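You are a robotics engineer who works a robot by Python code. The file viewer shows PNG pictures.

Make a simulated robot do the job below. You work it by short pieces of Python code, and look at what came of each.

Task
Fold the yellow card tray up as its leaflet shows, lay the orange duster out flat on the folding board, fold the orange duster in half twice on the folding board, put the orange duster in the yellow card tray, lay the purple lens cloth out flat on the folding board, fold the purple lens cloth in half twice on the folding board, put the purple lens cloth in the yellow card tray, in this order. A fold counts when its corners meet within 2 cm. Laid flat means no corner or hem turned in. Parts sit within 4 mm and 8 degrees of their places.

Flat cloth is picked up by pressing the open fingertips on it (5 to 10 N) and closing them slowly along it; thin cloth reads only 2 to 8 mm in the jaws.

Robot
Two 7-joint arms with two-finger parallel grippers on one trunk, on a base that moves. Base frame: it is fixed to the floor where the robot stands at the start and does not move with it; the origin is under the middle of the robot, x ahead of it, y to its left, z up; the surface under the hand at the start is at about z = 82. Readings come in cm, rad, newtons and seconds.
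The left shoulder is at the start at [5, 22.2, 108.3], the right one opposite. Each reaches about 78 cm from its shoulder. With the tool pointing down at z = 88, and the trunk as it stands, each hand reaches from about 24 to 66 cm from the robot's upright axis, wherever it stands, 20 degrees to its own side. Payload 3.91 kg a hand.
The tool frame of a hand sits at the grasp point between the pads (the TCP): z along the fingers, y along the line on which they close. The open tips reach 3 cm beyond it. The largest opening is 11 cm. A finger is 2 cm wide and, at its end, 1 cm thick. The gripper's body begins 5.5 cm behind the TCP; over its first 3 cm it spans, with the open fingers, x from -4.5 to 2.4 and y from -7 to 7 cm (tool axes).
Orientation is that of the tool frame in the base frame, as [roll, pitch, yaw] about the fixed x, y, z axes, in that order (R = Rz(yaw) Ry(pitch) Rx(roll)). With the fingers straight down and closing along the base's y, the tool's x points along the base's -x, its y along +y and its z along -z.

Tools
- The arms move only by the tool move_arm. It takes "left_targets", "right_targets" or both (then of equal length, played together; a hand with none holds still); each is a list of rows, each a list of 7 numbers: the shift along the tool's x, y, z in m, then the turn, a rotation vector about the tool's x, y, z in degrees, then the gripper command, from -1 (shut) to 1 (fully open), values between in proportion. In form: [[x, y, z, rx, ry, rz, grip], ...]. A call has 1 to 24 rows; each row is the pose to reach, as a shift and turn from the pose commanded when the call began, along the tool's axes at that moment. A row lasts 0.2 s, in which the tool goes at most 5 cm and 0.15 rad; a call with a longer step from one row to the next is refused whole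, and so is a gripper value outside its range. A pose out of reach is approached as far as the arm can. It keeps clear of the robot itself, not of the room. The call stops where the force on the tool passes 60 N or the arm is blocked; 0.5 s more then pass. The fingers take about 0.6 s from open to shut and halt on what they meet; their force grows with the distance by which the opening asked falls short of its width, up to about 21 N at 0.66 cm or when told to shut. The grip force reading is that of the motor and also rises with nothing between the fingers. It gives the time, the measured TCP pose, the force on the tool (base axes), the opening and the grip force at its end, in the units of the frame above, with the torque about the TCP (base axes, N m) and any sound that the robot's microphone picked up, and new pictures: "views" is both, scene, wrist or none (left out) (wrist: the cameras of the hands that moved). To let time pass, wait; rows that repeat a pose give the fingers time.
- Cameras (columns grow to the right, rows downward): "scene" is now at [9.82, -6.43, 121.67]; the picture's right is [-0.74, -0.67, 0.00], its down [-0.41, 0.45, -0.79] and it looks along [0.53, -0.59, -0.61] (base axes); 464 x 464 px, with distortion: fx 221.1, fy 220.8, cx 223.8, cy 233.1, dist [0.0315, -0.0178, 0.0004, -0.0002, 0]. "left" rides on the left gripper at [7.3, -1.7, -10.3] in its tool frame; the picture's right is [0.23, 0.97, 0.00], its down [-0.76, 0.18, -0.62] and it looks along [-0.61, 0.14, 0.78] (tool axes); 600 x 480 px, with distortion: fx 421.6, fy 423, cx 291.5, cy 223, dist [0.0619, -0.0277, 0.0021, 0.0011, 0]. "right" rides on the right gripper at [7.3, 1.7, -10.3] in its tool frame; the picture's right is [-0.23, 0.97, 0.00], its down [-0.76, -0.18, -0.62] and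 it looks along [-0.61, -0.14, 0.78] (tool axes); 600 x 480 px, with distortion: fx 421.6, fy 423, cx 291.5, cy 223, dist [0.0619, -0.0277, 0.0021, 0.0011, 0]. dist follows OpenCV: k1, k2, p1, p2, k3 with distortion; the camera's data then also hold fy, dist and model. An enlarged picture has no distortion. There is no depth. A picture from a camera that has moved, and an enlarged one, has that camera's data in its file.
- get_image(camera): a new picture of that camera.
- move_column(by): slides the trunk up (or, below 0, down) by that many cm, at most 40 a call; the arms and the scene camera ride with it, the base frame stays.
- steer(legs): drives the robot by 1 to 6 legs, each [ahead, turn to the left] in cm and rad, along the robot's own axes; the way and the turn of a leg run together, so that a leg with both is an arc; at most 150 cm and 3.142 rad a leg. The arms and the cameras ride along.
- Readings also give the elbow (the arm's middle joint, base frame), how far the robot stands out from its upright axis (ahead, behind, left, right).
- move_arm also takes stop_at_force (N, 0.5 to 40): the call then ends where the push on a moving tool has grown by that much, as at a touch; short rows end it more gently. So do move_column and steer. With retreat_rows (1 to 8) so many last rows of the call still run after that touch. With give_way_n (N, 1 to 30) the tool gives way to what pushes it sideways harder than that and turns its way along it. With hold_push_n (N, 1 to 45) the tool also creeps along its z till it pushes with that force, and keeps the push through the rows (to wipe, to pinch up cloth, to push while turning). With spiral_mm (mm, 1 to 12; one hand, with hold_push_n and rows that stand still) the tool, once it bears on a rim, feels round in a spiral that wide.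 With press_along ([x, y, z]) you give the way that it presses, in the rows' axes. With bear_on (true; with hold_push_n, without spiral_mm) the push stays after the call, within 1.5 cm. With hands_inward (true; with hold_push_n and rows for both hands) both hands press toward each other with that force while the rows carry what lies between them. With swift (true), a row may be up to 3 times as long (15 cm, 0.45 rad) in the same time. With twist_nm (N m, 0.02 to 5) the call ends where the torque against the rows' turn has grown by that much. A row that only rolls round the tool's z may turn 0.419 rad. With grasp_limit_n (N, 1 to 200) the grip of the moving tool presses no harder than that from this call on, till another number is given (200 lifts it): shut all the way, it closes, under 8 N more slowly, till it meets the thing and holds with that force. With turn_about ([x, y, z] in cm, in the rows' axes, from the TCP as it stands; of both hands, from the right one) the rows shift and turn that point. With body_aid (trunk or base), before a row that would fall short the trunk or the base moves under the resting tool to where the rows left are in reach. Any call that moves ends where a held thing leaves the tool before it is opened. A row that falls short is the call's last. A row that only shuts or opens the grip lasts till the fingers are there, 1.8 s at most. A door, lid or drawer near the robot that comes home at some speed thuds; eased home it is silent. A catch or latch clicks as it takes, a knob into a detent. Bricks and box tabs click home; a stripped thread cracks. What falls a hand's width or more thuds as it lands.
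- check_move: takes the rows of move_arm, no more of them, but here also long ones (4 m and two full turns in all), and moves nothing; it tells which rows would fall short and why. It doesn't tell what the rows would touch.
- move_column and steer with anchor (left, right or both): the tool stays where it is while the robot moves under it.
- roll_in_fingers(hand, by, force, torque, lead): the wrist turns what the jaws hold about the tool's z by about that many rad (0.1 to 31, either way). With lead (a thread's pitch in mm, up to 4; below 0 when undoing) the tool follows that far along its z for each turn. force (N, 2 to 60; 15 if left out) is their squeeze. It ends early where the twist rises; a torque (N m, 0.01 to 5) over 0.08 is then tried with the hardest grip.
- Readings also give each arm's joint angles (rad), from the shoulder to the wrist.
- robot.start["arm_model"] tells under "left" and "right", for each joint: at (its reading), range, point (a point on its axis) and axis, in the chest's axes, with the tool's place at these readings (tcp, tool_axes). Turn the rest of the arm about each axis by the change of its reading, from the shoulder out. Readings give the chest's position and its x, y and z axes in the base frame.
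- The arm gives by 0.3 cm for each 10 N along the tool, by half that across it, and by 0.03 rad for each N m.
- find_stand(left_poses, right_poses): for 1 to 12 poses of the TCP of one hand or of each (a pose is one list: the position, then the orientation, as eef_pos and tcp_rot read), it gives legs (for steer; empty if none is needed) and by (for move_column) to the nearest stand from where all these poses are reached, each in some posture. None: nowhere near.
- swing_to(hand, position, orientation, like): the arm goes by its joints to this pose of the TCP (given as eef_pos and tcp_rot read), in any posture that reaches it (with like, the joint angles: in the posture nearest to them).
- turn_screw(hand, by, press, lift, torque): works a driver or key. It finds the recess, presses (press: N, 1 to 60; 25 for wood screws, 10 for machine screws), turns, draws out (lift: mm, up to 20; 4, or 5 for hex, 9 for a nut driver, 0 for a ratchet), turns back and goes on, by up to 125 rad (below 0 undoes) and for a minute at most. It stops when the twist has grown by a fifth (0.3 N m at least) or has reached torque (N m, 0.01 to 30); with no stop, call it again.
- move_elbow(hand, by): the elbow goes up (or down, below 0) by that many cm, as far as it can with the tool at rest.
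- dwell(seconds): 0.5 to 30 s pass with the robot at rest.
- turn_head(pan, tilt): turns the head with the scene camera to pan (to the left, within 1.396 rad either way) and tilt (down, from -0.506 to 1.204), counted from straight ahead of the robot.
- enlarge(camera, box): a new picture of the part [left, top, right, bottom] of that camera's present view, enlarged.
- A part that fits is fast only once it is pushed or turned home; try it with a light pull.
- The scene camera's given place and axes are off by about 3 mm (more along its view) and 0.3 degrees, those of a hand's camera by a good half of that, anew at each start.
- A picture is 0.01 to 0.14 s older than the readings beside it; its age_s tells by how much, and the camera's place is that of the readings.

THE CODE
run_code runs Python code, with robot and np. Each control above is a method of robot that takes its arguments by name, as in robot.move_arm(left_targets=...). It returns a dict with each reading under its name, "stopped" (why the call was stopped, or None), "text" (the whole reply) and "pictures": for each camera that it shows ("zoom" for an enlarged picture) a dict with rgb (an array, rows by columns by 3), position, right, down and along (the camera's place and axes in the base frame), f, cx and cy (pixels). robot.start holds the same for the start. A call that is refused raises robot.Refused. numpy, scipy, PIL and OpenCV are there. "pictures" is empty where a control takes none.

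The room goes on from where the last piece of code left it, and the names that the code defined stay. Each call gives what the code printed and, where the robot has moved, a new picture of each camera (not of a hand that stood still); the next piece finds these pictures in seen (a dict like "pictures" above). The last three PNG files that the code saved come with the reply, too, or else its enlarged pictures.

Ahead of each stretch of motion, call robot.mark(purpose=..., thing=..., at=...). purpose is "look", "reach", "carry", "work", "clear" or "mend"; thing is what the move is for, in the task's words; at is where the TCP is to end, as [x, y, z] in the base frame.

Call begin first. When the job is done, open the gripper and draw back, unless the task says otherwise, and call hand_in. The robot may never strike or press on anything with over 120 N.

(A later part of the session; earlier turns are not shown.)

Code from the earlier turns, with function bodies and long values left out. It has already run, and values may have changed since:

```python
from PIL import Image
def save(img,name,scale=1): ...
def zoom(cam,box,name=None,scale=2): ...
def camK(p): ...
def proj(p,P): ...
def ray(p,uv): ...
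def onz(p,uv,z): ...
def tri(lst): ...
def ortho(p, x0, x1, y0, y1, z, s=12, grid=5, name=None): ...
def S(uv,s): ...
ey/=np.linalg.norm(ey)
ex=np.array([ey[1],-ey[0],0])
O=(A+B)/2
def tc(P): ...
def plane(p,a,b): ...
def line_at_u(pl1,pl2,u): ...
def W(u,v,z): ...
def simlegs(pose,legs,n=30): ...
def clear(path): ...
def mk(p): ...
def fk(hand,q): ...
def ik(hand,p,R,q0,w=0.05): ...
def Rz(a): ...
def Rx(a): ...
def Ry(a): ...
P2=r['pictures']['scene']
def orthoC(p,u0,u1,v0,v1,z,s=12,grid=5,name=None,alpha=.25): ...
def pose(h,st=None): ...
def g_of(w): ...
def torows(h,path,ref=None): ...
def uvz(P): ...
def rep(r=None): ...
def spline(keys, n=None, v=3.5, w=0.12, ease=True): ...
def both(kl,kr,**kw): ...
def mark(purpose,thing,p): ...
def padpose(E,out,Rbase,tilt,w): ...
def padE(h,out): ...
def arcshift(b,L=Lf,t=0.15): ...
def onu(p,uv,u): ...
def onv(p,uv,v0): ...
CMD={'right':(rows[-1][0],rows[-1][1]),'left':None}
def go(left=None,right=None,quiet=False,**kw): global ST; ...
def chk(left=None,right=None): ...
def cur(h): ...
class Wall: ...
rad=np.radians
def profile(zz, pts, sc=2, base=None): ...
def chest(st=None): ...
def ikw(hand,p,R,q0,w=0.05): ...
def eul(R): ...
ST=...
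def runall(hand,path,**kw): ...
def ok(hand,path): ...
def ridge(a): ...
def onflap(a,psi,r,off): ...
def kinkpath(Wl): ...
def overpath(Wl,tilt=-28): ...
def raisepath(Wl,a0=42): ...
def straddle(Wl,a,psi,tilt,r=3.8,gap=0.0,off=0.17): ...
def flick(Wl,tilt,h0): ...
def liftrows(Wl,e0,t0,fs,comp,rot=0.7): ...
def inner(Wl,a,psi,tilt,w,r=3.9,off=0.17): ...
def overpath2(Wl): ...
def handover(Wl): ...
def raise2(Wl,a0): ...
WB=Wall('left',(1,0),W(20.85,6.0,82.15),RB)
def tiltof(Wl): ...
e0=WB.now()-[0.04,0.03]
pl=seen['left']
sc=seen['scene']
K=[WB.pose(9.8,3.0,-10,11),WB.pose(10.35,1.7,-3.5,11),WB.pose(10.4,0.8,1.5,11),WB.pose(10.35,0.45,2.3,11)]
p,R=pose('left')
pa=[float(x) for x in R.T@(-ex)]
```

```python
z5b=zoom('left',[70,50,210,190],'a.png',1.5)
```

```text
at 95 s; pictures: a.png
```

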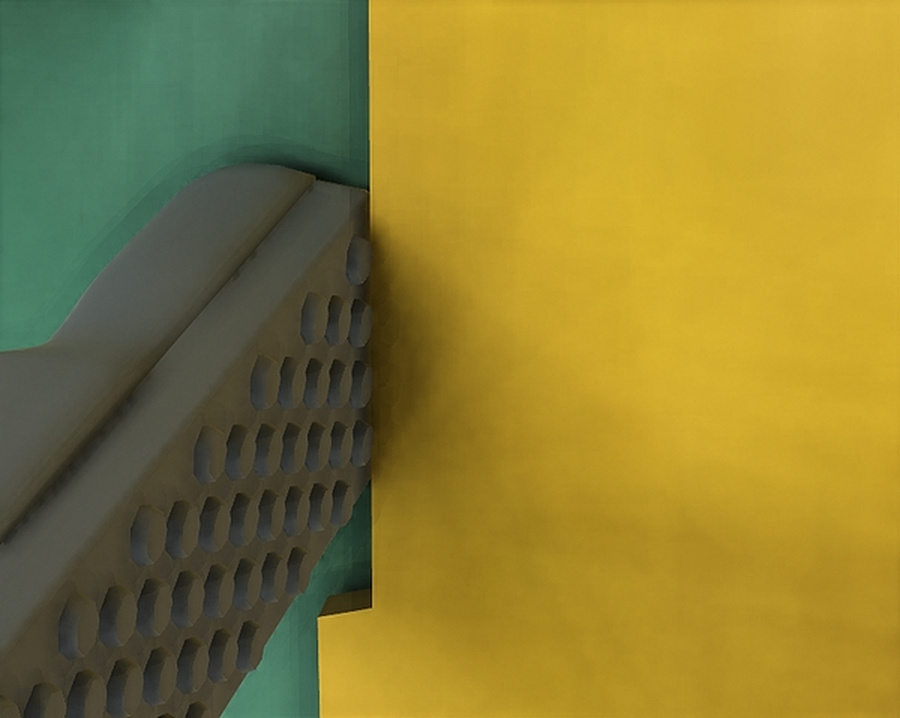

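```python
CMD['left']=None
e0=WB.now(); t0=tiltof(WB)[0]
p,R=pose('left'); pa=[float(x) for x in R.T@(-ex)]
K=[WB.pose(e0[0],e0[1]-0.3,t0,11),WB.pose(e0[0],e0[1]-0.5,t0,11),WB.pose(e0[0],e0[1]-0.5,t0,11)]
for f in [0.7,2,3.7,6,8.5,11,13.5,16]:
    a=rad(f); x,y=e0[0],-0.45
    K.append(WB.pose(x*np.cos(a)-0.0*np.sin(a)-0.03*min(f/8,1),x*np.sin(a)+y,t0-0.7*f,11))
mark('work','yellow card tray',K[-1][0])
go(left=K,hold_push_n=7,press_along=pa); print(WB.now(),tiltof(WB))
z5b=zoom('left',[70,50,210,190],'a.png',1.5)
```

```text
t 98.0 stopped None
  left uvz [24.63  5.82 86.51] rot [-7.  -6.7 89.9] F [-1.2  0.2  0.2] T [ 0.01 -0.01  0.  ] open 11.02 gf 0.0
  right uvz [ 9.06 -8.53 85.21] rot [ 0.  -0.1  0.1] F [-2.8 -2.7 25.2] T [-0.11  0.11  0.15] open 10.99 gf 0.0
   ["left joints allow a turn about the tool's z of: [2.269, -3.665]"]
[9.68 2.23] (np.float64(-8.69), np.float64(-0.15))
at 98 s; pictures: scene, left, a.png
```

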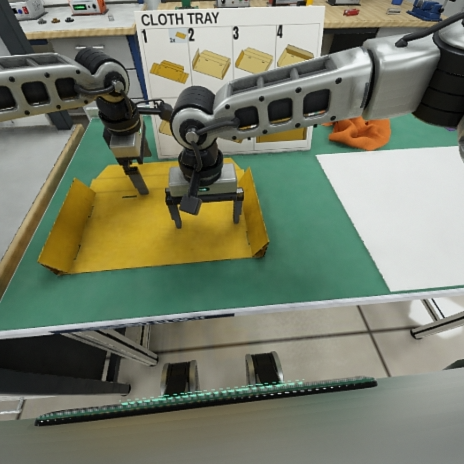

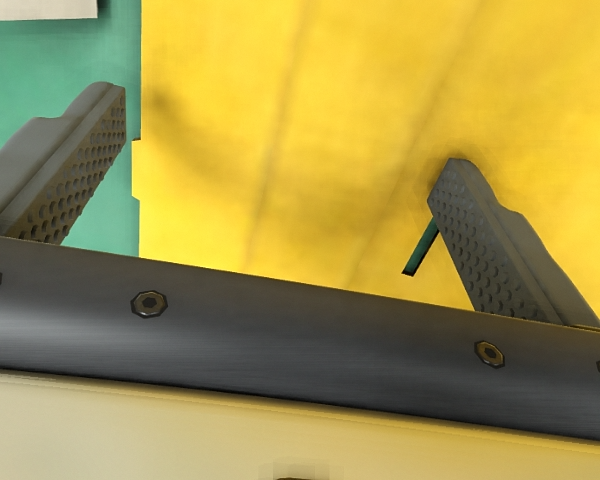

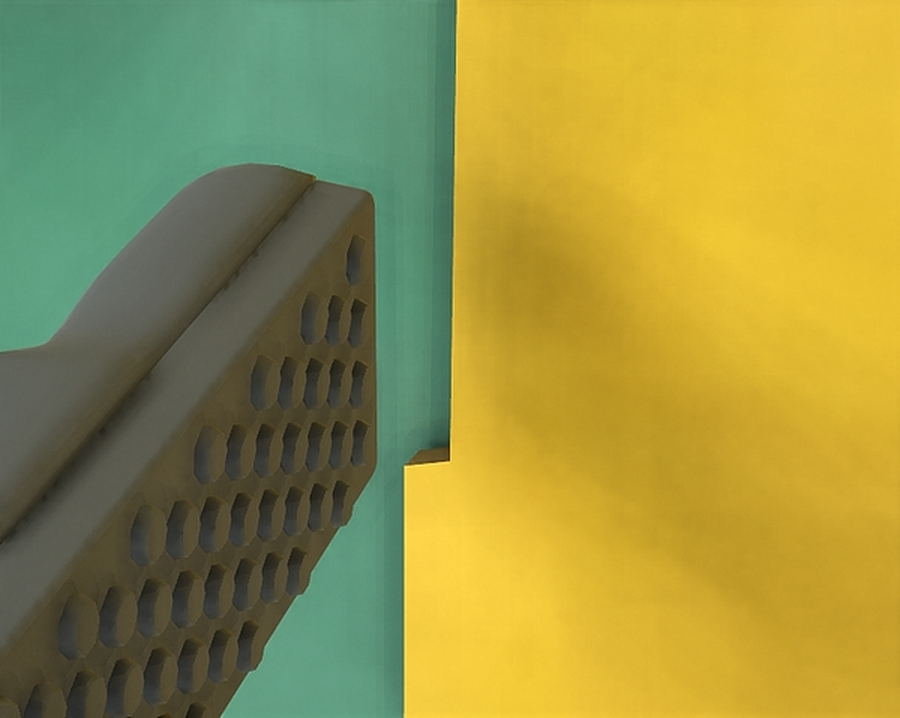

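```python
import os
print(sorted(os.listdir('.')))
```

```text
['.link', '.mark', '.new', '.shown', 'a.png', 'b.png', 'c.png', 'now.json', 'pics', 'printed.txt']
at 98 s; pictures: none, as the robot has not moved
```

```python
print([f for f in sorted(os.listdir('pics')) if ('left' in f or 'right' in f)])
```

```text
['000_left.json', '000_left.png', '000_right.json', '000_right.png', '001_left.json', '001_left.png', '001_right.json', '001_right.png', '018_left.json', '018_left.png', '018_right.json', '018_right.png', '025_left.json', '025_left.png', '025_right.json', '025_right.png', '029_left.json', '029_left.png', '029_right.json', '029_right.png', '032_left.json', '032_left.png', '032_right.json', '032_right.png', '035_left.json', '035_left.png', '035_right.json', '035_right.png', '039_left.json', '039_left.png', '039_right.json', '039_right.png', '042_left.json', '042_left.png', '042_right.json', '042_right.png', '047_left.json', '047_left.png', '047_right.json', '047_right.png', '049_left.json', '049_left.png', '049_right.json', '049_right.png', '053_left.json', '053_left.png', '053_right.json', '053_right.png', '057_left.json', '057_left.png', '057_right.json', '057_right.png', '061_left.json', '061_left.png', '061_right.json', '061_right.png', '065_left.json', '065_left.png', '065_right.json', '065_right.png', '069_left.json', '069_left.png', '069_right.json', '069_right.png', '074_left.json', '074_left.png', '074_right.json', '074_right.png', '077_left.json', '077_left.png', '077_right.json', '077_right.png', '083_left.json', '083_left.png', '083_right.json', '083_right.png', '086_left.json', '086_left.png', '086_right.json', '086_right.png', '090_left.json', '090_left.png', '090_right.json', '090_right.png', '096_left.json', '096_left.png', '096_right.json',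 '096_right.png', '100_left.json', '100_left.png', '100_right.json', '100_right.png', '104_left.json', '104_left.png', '104_right.json', '104_right.png', '108_left.json', '108_left.png', '108_right.json', '108_right.png', '112_left.json', '112_left.png', '112_right.json', '112_right.png', '116_left.json', '116_left.png', '116_right.json', '116_right.png', '120_left.json', '120_left.png', '120_right.json', '120_right.png', '124_left.json', '124_left.png', '124_right.json', '124_right.png', '127_left.json', '127_left.png', '127_right.json', '127_right.png', '130_left.json', '130_left.png', '130_right.json', '130_right.png', '134_left.json', '134_left.png', '134_right.json', '134_right.png', '138_left.json', '138_left.png', '138_right.json', '138_right.png', '142_left.json', '142_left.png', '142_right.json', '142_right.png', '146_left.json', '146_left.png', '146_right.json', '146_right.png']
at 98 s; pictures: none, as the robot has not moved
```

```python
def crop(f,b,s=6): 
    im=Image.open('pics/'+f).convert('RGB').crop(b); return np.array(im.resize((im.width*s,im.height*s),Image.BICUBIC))
top=np.hstack([crop('039_right.png',(105,145,185,235)),crop('042_right.png',(105,145,185,235))])
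bot=np.hstack([crop('104_left.png',(400,135,480,225)),crop('108_left.png',(400,135,480,225))])
save(np.vstack([top,bot]),'a.png')
```

```text
at 98 s; pictures: a.png
```

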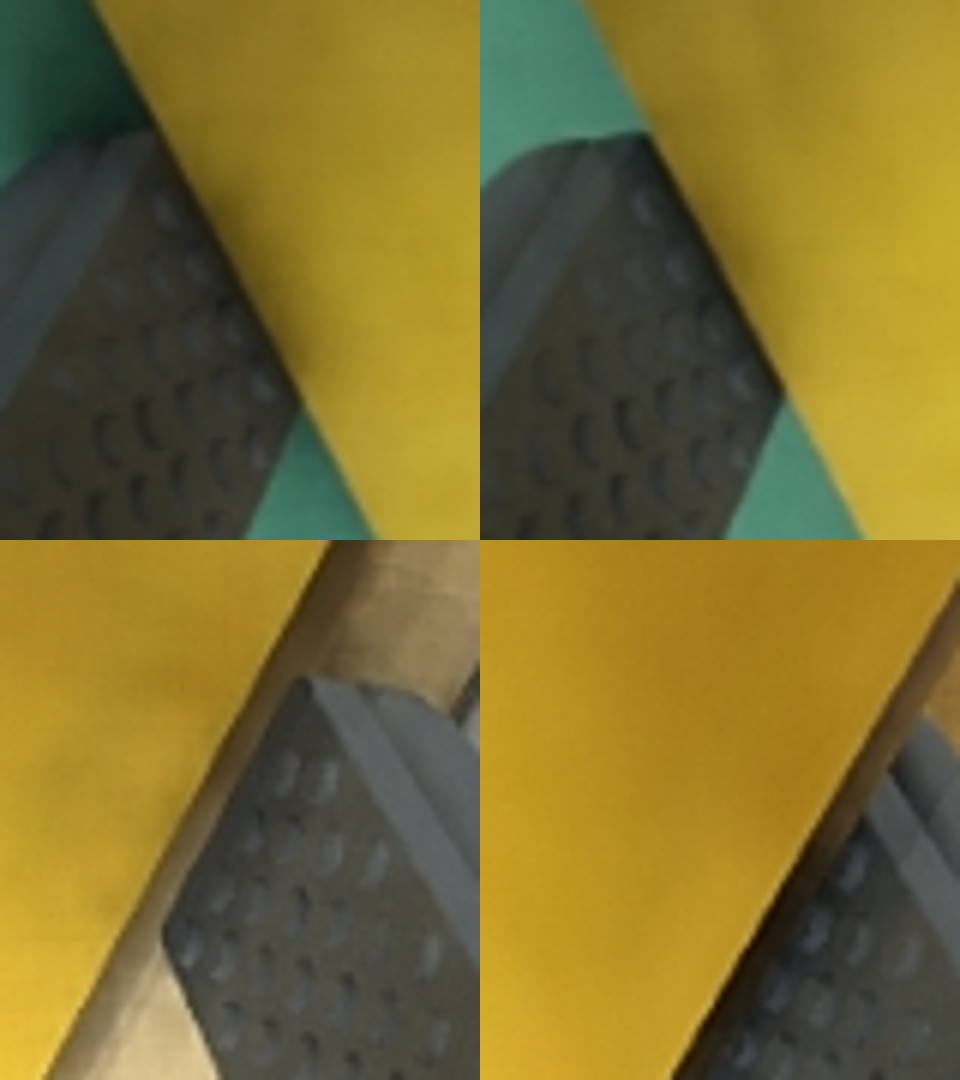

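```python
bot=np.hstack([crop('096_left.png',(400,135,480,225)),crop('100_left.png',(400,135,480,225))])
top=np.hstack([crop('134_left.png',(85,70,165,160)),crop('142_left.png',(85,70,165,160))])
save(np.vstack([top,bot]),'a.png')
```

```text
at 98 s; pictures: a.png
```

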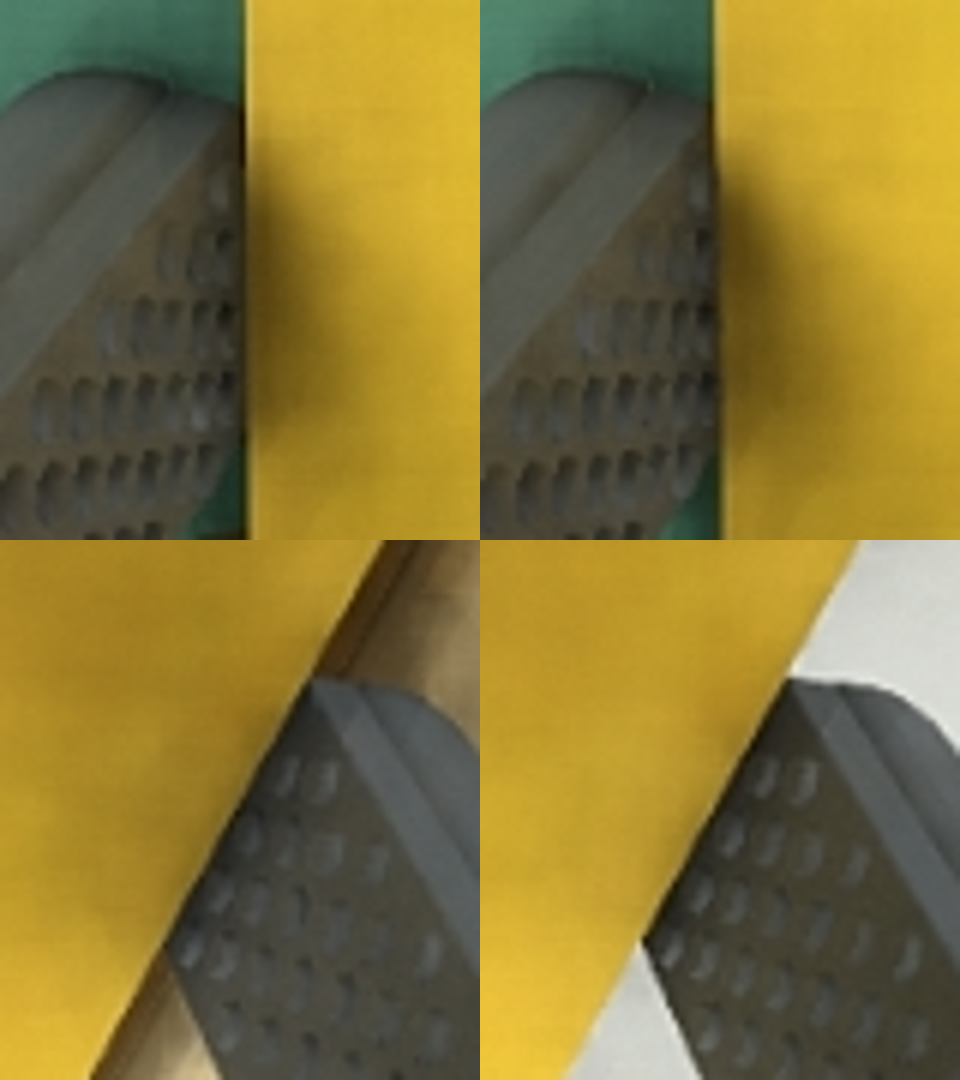

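```python
CMD['left']=None
K=[WB.pose(10.2,1.6,-4,11),WB.pose(10.4,0.85,0.5,11),WB.pose(10.3,0.4,2.0,11)]
mark('mend','yellow card tray',K[-1][0])
go(left=K,quiet=True)
go(left=[WB.pose(10.25,0.15-0.1*i,2.0,11) for i in range(7)],stop_at_force=3,quiet=True); print(WB.now(),tiltof(WB),ST['stopped'])
p,R=pose('left')
pa=[float(x) for x in R.T@(-ex)]
go(left=[(p-ex*0.15-[0,0,0.08],R,1),(p-ex*0.3-[0,0,0.2],R,1),(p-ex*0.35-[0,0,0.28],R,1),(p-ex*0.35-[0,0,0.3],R,1)],hold_push_n=7,press_along=pa)
print(WB.now(),tiltof(WB))
z5b=zoom('left',[70,50,210,190],'a.png',1.5)
```

```text
[10.43 -0.16] (np.float64(1.98), np.float64(0.12)) stopped in row 7 (left hand): the force on the tool changed by as much as was asked; the commanded pose now lies on the row's line, as far along as the tool got
t 101.8 stopped None
  left uvz [25.47  6.18 85.29] rot [ 1.1  0.8 89.8] F [ 7.  -1.1  3.8] T [-0.01 -0.04  0.  ] open 11.02 gf 0.0
  right uvz [ 9.05 -8.52 85.21] rot [ 0.  -0.1  0.3] F [-3.8 -2.4 25.5] T [-0.21  0.16  0.21] open 10.99 gf 0.0
   ["left joints allow a turn about the tool's z of: [1.92, -4.014]"]
[10.07  0.02] (np.float64(1.24), np.float64(0.18))
at 102 s; pictures: scene, left, a.png
```

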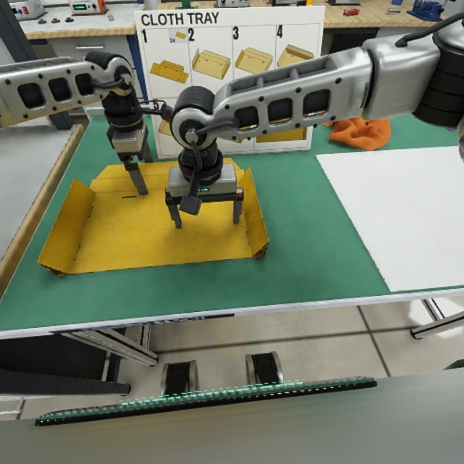

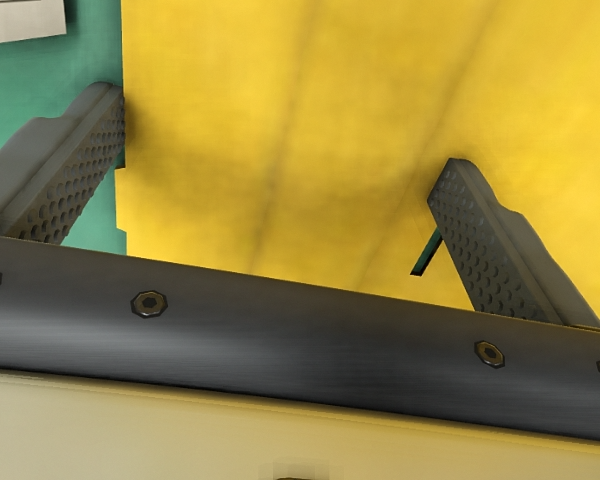

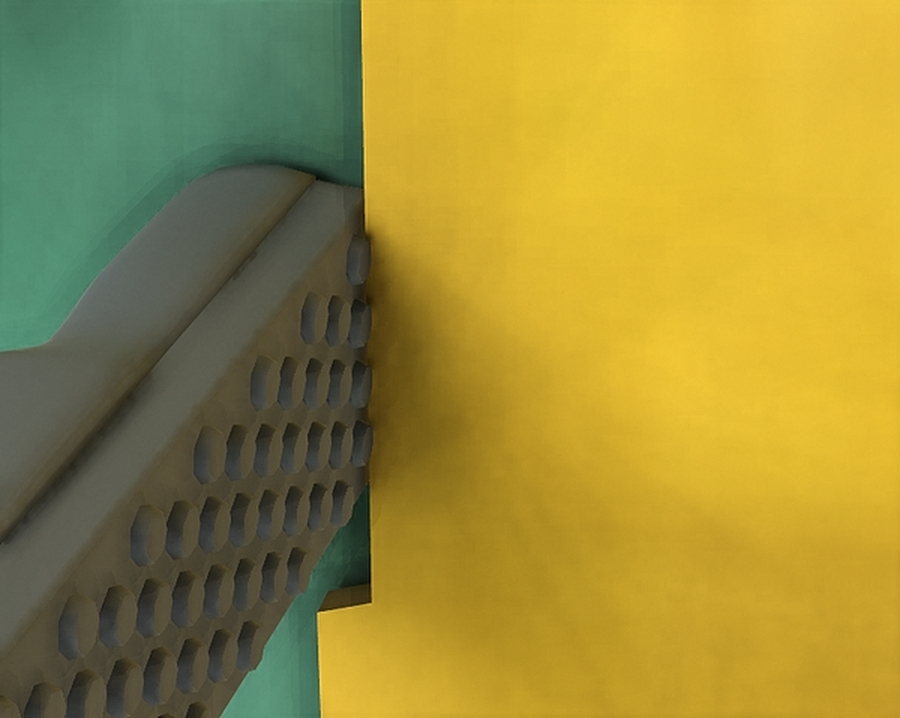

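```python
CMD['left']=None
e0=WB.now(); t0=tiltof(WB)[0]
p,R=pose('left'); pa=[float(x) for x in R.T@(-ex)]
K=[]
for f,c in [(7,0.03),(19,0.1),(32,0.15),(45,0.15)]:
    a=rad(f); x=e0[0]-c
    K.append(WB.pose(x*np.cos(a),x*np.sin(a)+e0[1],t0-0.15*f,11))
mark('work','yellow card tray',K[-1][0])
go(left=K,hold_push_n=7,press_along=pa); print(WB.now(),tiltof(WB))
zz=zoom('scene',[70,100,190,220],'b.png',2)
```

```text
t 103.1 stopped None
  left uvz [23.02  6.05 91.36] rot [-3.9 -4.1 89.6] F [ 0.2  0.3 -0.1] T [-0.02  0.06  0.04] open 11.02 gf 0.0
  right uvz [ 8.96 -8.31 85.28] rot [ 0.  -0.2  0.3] F [-3.1 -2.9 24.5] T [-0.18  0.11  0.25] open 10.98 gf 0.0
   ["left joints allow a turn about the tool's z of: [2.094, -3.665]"]
[7.92 6.71] (np.float64(-5.08), np.float64(0.09))
at 103 s; pictures: scene, left, b.png
```

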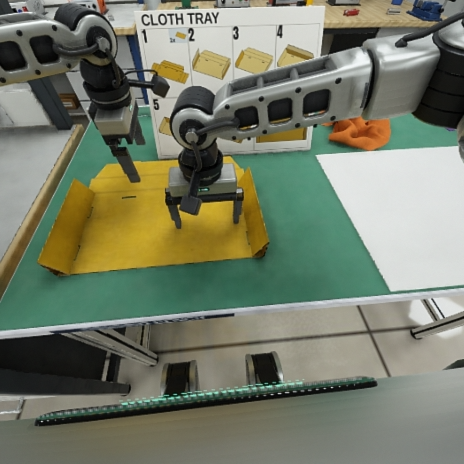

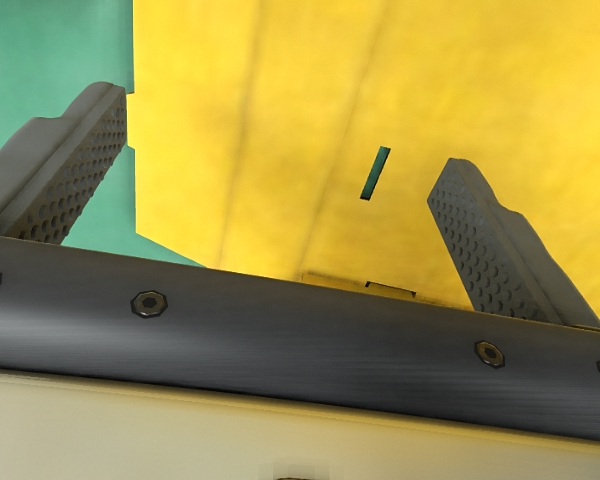

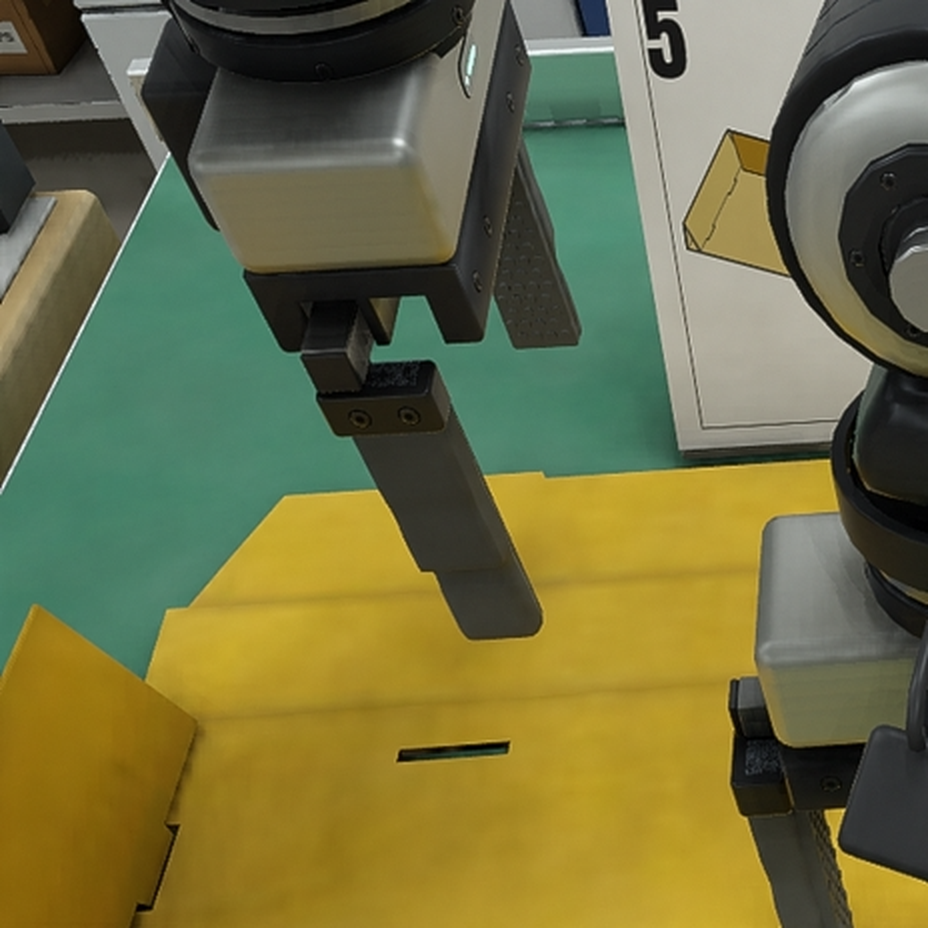

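```python
pl=seen['left']
for n,a,b in [('corner',(135,233),(286,495)),('tabR',(133,93),(545,477)),('slotL',(364,199),(398,756)),('slotR',(384,148),(509,748))]:
    X,e=tri([(pl,a),(zz,S(b,2))]); print(n,uvz(X),np.round(e,2),'flat from scene',tc(onz(zz,S(b,2),82.3)[0]),'flat from hand',tc(onz(pl,a,82.3)[0]))
```

```text
corner [30.91 16.21 82.91] [0.28 0.28] flat from scene [31.44 16.3 ] flat from hand [31.27 17.17]
tabR [31.12  7.67 82.71] [0.22 0.22] flat from scene [31.55  7.61] flat from hand [31.32  8.12]
slotL [18.64 10.72 82.15] [0.19 0.19] flat from scene [18.37 10.43] flat from hand [18.66 10.86]
slotR [18.69  7.5  82.11] [0.23 0.23] flat from scene [18.38  7.16] flat from hand [18.71  7.66]
at 103 s; pictures: none, as the robot has not moved
```

```python
WB.c1=W(20.62,6.0,82.15); CMD['left']=None
A=[WB.pose(9.6,5.6,-3,11),WB.pose(10.7,3.6,0,11),WB.pose(10.9,1.6,2,11),WB.pose(10.85,0.45,2.6,11),WB.pose(10.6,-0.05,2.8,11),WB.pose(10.3,-0.12,2.8,11)]
for f,ov in [(3.5,0.72),(5.5,0.72),(10,0.72),(16,0.72),(23,0.72),(30,0.72),(37,0.74),(44,0.8),(50,0.95),(56,1.25),(62,1.6)]:
    A.append(WB.pose(9.85*np.cos(rad(f)),9.85*np.sin(rad(f))-ov,2.8,11))
if ok('left',A):
    mark('work','yellow card tray',A[-1][0])
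    go(left=A); print(WB.now())
zz=zoom('scene',[60,90,200,230],'b.png',2)
```

```text
t 107.0 stopped None
  left uvz [20.26  6.03 93.05] rot [ 0.7  1.2 90.4] F [9.5 0.7 7.6] T [ 0.02 -0.58  0.09] open 11.02 gf 0.2
  right uvz [ 8.91 -8.23 85.31] rot [-0.   0.1  0.7] F [-4.7 -1.3 25.1] T [-0.16  0.14  0.36] open 10.96 gf 0.1
   ["left joints allow a turn about the tool's z of: [2.269, -4.014]"]
[5.09 7.79]
at 107 s; pictures: scene, left, b.png
```

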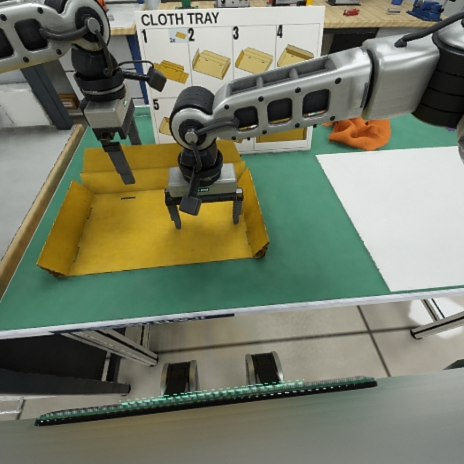

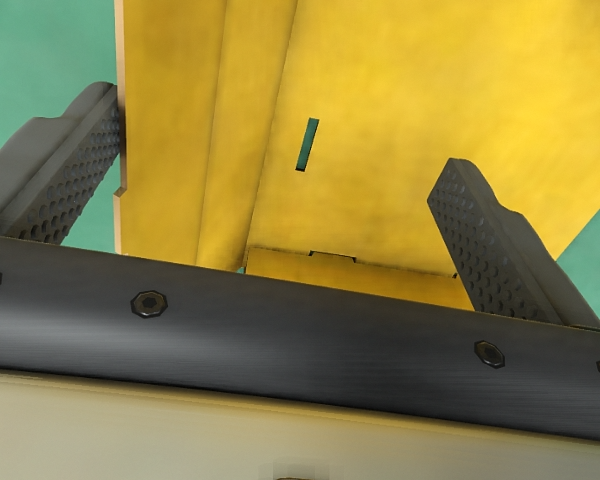

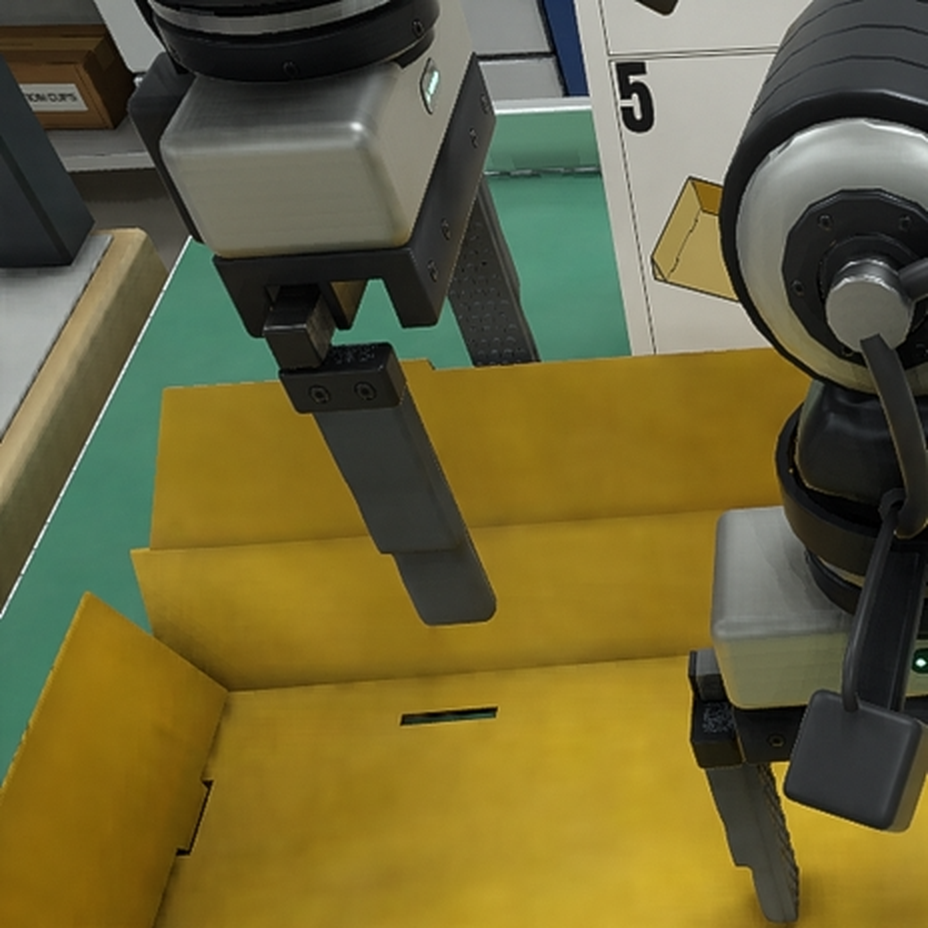

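```python
pl=seen['left']
for n,q in [('slot',(300,171)),('slot',(314,119)),('c1',(297,2)),('c1',(246,255))]: print(n,tc(onz(pl,q,82.25)[0]))
for n,q in [('slotL',(401,720)),('slotR',(497,712)),('c1',(230,690)),('c1',(685,657))]: print(n,tc(onz(zz,S(q,2),82.25)[0]))
pa_=plane(pl,(226,5),(197,262)); pb_=plane(zz,S((152,548),2),S((770,508),2))
def line_at_v(pl1,pl2,v):
    X=np.linalg.solve(np.array([pl1[0],pl2[0],ey]),[pl1[1],pl2[1],v+O@ey]); return uvz(X)
print('c2',line_at_v(pa_,pb_,6))
pa_=plane(pl,(123,5),(127,180)); pb_=plane(zz,S((440,369),2),S((770,348),2))
print('edge',line_at_v(pa_,pb_,6))
print('c2 by end',uvz(onv(zz,S((132,549),2),19.0)[0]),'edge by end',uvz(onv(zz,S((163,388),2),16.2)[0]))
```

```text
slot [18.26 11.16]
slot [18.33  7.87]
c1 [20.56  2.69]
c1 [20.2  18.38]
slotL [18.17 10.6 ]
slotR [18.23  7.33]
c1 [20.28 16.88]
c1 [20.36  0.93]
c2 [23.31  6.   86.2 ]
edge [25.64  6.   90.81]
c2 by end [23.23 19.   86.26] edge by end [25.27 16.2  90.92]
at 107 s; pictures: none, as the robot has not moved
```

```python
WB.c1=W(20.4,6.0,82.15)
K=[WB.pose(5.15,6.6,2,8.5),WB.pose(5.15,5.7,1,5.8),WB.pose(5.05,5.0,0,3.6),WB.pose(4.8,4.75,0,2.2),WB.pose(4.35,4.55,0,1.2),WB.pose(3.95,4.45,-2,0.6)]
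for a,psi in [(45,98),(42,105),(39,112),(37,119),(35,125)]:
    K.append(WB.pose(*onflap(a,psi,0.8,0.2),90-psi,0.35))
if ok('left',K):
    mark('work','yellow card tray',K[-1][0])
    go(left=K); print(WB.now())
zz=zoom('scene',[50,110,190,250],'b.png',2)
```

```text
t 110.4 stopped stopped in row 11 (left hand): the held thing left the tool; the commanded pose is now the measured one
  left uvz [22.36  6.01 88.59] rot [-27.  -26.6  87.7] F [ 1.6 -0.1  3.8] T [0.04 0.12 0.02] open 0.53 gf 3.9
  right uvz [ 8.93 -8.24 85.31] rot [ 0.1 -0.2  0.3] F [-2.6 -0.8 24.6] T [-0.15  0.12  0.29] open 10.95 gf 0.0
   ["left joints allow a turn about the tool's z of: [2.967, -4.014]", 'stopped in row 11 (left hand): the held thing left the tool; the commanded pose is now the measured one']
[3.87 4.11]
at 110 s; pictures: scene, left, b.png
```

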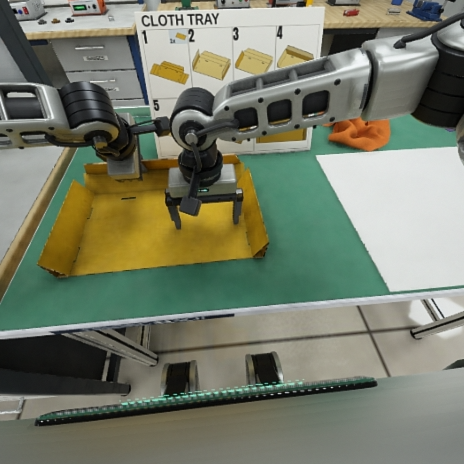

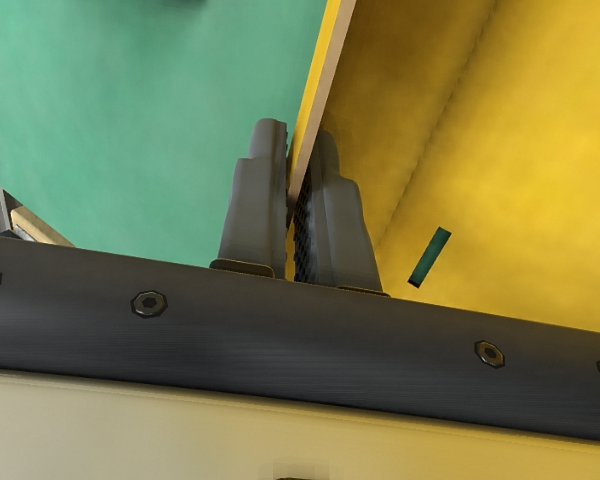

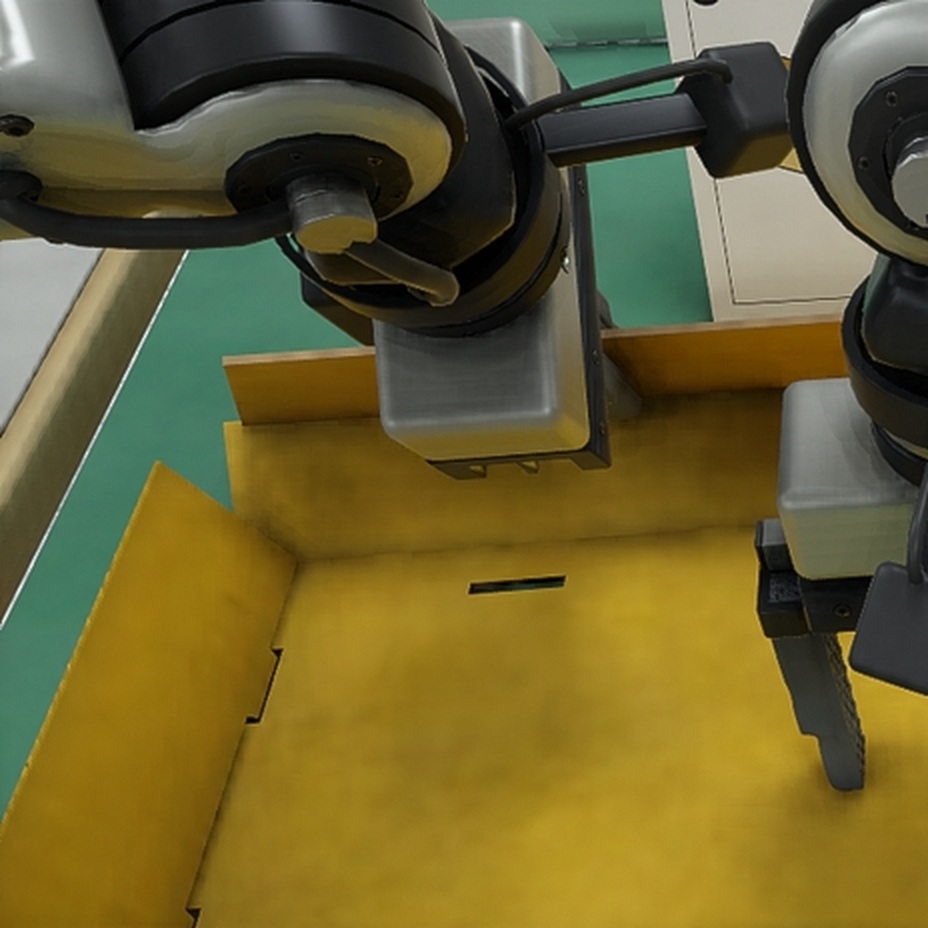

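```python
K=[WB.pose(*onflap(38,123,2.2,0.3),-32,1.3),WB.pose(*onflap(40,126,3.3,0.2),-29,2.2)]
for a,psi,t in [(42,135,-26),(43,147,-22),(43,160,-19),(42,173,-16),(42,186,-14),(41,198,-13),(41,208,-13)]:
    K.append(WB.pose(*onflap(a,psi,3.6,0.15),t,2.4))
K+=[WB.pose(0.9,3.1,-10,3.6),WB.pose(2.2,4.0,-7,5.2),WB.pose(3.9,4.3,-4,7),WB.pose(5.3,3.7,-2,8.6),WB.pose(5.5,2.3,0,9.3),WB.pose(5.1,1.2,0,9.3)]
if ok('left',K):
    mark('work','yellow card tray',K[-1][0])
    go(left=K); print(WB.now())
zz=zoom('scene',[50,110,190,250],'b.png',2)
```

```text
t 113.9 stopped None
  left uvz [20.8   5.9  86.13] rot [ 0.3  0.  89.9] F [-0.6  0.1  0.6] T [-0.01 -0.01  0.01] open 9.34 gf 0.0
  right uvz [ 8.86 -8.24 85.31] rot [-0.  -0.   0.6] F [-4.9 -2.6 23.7] T [-0.09  0.13  0.4 ] open 10.96 gf 0.1
   ["left joints allow a turn about the tool's z of: [2.269, -3.665]"]
[5.06 0.96]
at 114 s; pictures: scene, left, b.png
```

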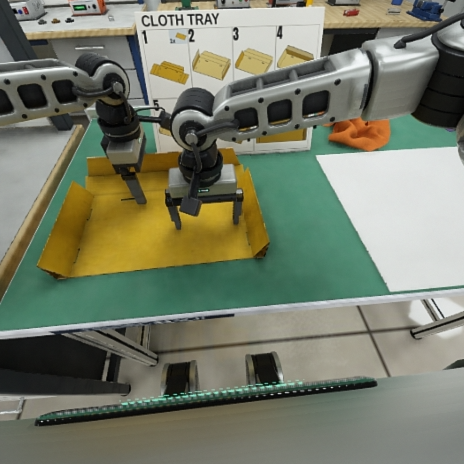

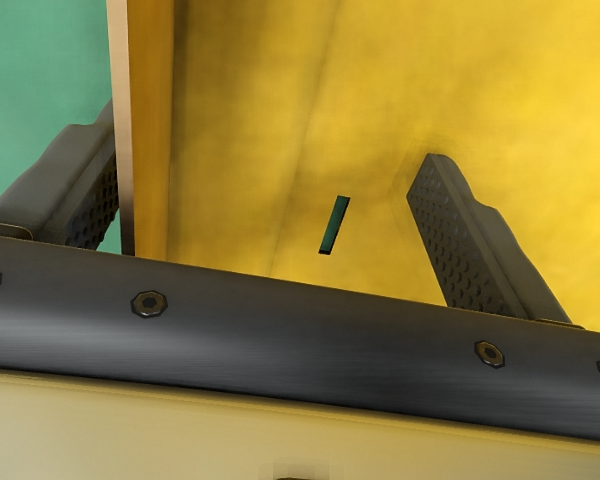

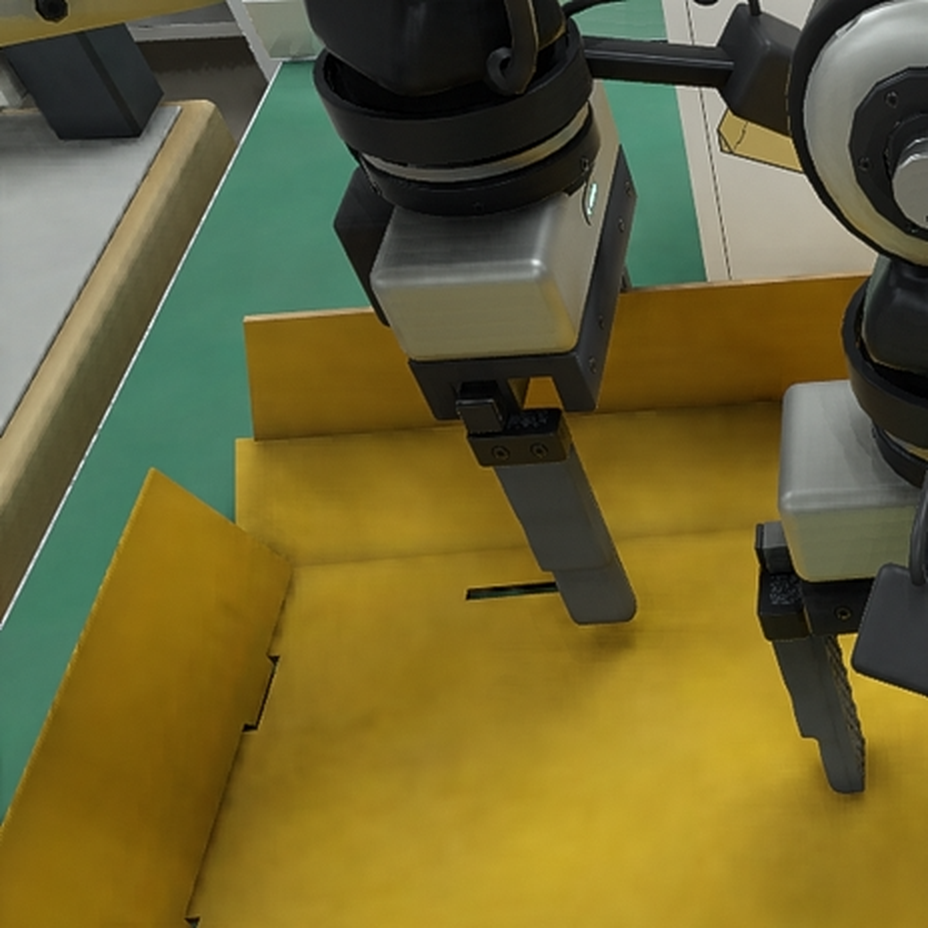

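```python
pl=seen['left']
def backstate(pl,zz,slot_h,c2_h,c2_s,e_h,e_s):
    for q in slot_h: print('slot',tc(onz(pl,q,82.25)[0]))
    if c2_h: print('c2',line_at_v(plane(pl,*c2_h),plane(zz,S(c2_s[0],2),S(c2_s[1],2)),6))
    if e_h: print('edge',line_at_v(plane(pl,*e_h),plane(zz,S(e_s[0],2),S(e_s[1],2)),6))
backstate(pl,zz,[(324,254),(343,197)],[(174,5),(167,255)],[(255,440),(778,402)],[(126,5),(134,225)],[(246,322),(865,277)])
print(tc(onz(zz,S((467,595),2),82.25)[0]))
```

```text
slot [18.02 11.23]
slot [18.13  7.98]
c2 [24.82  6.   84.17]
edge [24.53  6.   89.25]
[17.94 10.63]
at 114 s; pictures: none, as the robot has not moved
```

```python
WB.c1=W(20.15,6.0,82.15)
K=[WB.pose(4.85,1.05,0,9.5)]
for a,t,w in [(27,0,9.5),(34,0,9.4),(42,0,9.2),(51,2,9),(60,6,8.7),(69,11,8.4),(77,17,8.1)]:
    rr=ridge(a); ov=1.05
    K.append(WB.pose(rr[0]+0.08-ov*np.tan(rad(t)),rr[1]-ov,t,w))
K+=[WB.pose(0.55,4.15,23,7.8),WB.pose(0.25,4.25,29,7.5),WB.pose(0.1,4.3,33,7.3)]
if ok('left',K):
    mark('work','yellow card tray',K[-1][0])
    go(left=K); print(WB.now())
zz=zoom('scene',[50,110,190,250],'b.png',2)
```

```text
t 116.4 stopped None
  left uvz [19.26  6.08 90.81] rot [25.5 25.  87.8] F [ 9.6  2.3 -1.5] T [ 0.12 -0.37  0.1 ] open 7.52 gf 4.4
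  right uvz [ 8.79 -8.14 85.17] rot [0.1 0.2 0.9] F [-8.  -0.8 23.7] T [-0.22  0.2   0.46] open 10.96 gf 0.1
   ["left joints allow a turn about the tool's z of: [1.92, -4.189]"]
[0.69 4.12]
at 116 s; pictures: scene, left, b.png
```

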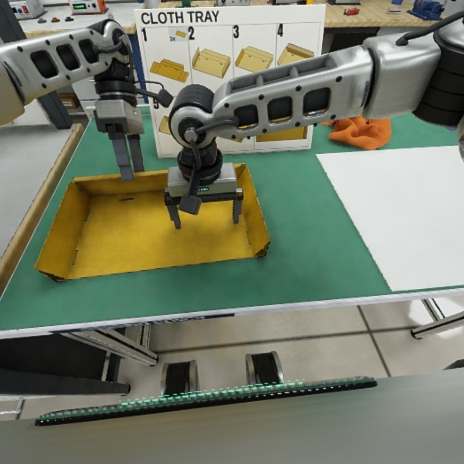

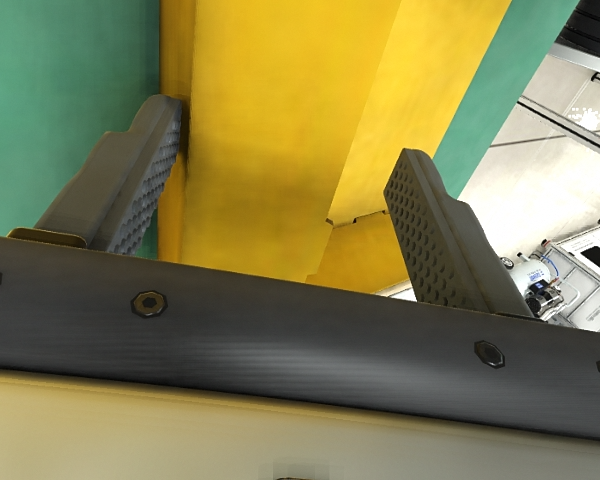

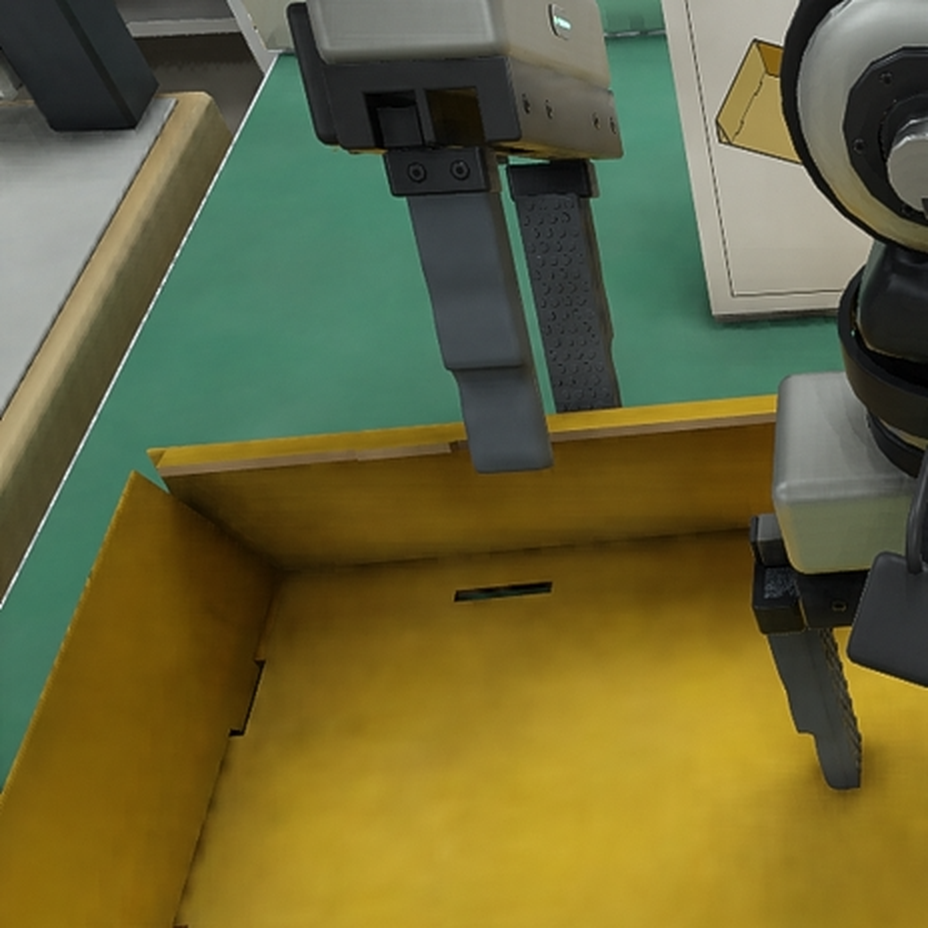

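```python
pl=seen['left']
print('slot',tc(onz(zz,S((455,597),2),82.25)[0]),tc(onz(zz,S((552,587),2),82.25)[0]),'c1',tc(onz(zz,S((283,570),2),82.25)[0]),tc(onz(zz,S((745,533),2),82.25)[0]))
backstate(pl,zz,[],[(195,5),(181,255)],[(150,450),(775,395)],[(399,5),(327,218)],[(160,465),(775,415)])
print('wall foot outside',tc(onz(pl,(161,10),82.05)[0]),tc(onz(pl,(158,255),82.05)[0]))
p,R=pose('left'); print('inner tip',uvz(p+3*R[:,2]+R[:,1]*np.sign(-R[:,1]@ex)*ST['left_opening']/2),'outer',uvz(padE('left',(1,0))),tiltof(WB))
```

```text
slot [17.52 10.84] [17.68  7.57] c1 [19.46 17.07] [19.72  1.06]
c2 [20.82  6.   87.07]
edge [16.27  6.   89.9 ]
wall foot outside [20.08  3.46] [19.65 16.29]
inner tip [14.48  6.06 90.28] outer [20.84  6.12 86.27] (np.float64(32.24), np.float64(0.16))
at 116 s; pictures: none, as the robot has not moved
```

```python
WB.c1=W(19.7,6.0,82.15)
K=[WB.pose(0.1,4.4,33,7.3),WB.pose(-0.3,4.5,34,7.0),WB.pose(-0.35,4.55,34,6.0),WB.pose(-0.35,4.55,34,5.0),WB.pose(-0.3,4.5,33,4.2)]
for a,psi,t,gp in [(90,169,29,-0.35),(90,181,24,-0.3),(90,193,19,-0.25),(89,205,13,-0.22),(87,216,8,-0.2),(85,225,4,-0.2)]:
    P_,inf=straddle(WB,a,psi,t,r=3.6,gap=gp,off=0.05); K.append(P_); print(a,psi,inf)
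if ok('left',K):
    mark('work','yellow card tray',K[-1][0])
    go(left=K); print(WB.now())
zz=zoom('scene',[50,110,190,250],'b.png',2)
```

```text
90 169 (array([-0.18,  4.  ]), np.float64(3.82))
90 181 (array([-0.13,  3.56]), np.float64(3.8))
90 193 (array([-0.08,  3.17]), np.float64(3.64))
89 205 (array([0.  , 2.91]), np.float64(3.28))
87 216 (array([0.11, 2.65]), np.float64(2.81))
85 225 (array([0.18, 2.43]), np.float64(2.32))
t 119.1 stopped None
  left uvz [19.06  6.   88.06] rot [ 3.1  2.7 90.2] F [ 0.9  4.3 12.7] T [0.06 0.15 0.22] open 2.62 gf 8.6
  right uvz [ 8.81 -8.18 85.17] rot [ 0.  -0.1  0.8] F [-5.6 -1.7 25.2] T [-0.16  0.15  0.42] open 10.96 gf 0.0
   ["left joints allow a turn about the tool's z of: [2.269, -3.84]"]
[0.47 2.83]
at 119 s; pictures: scene, left, b.png
```

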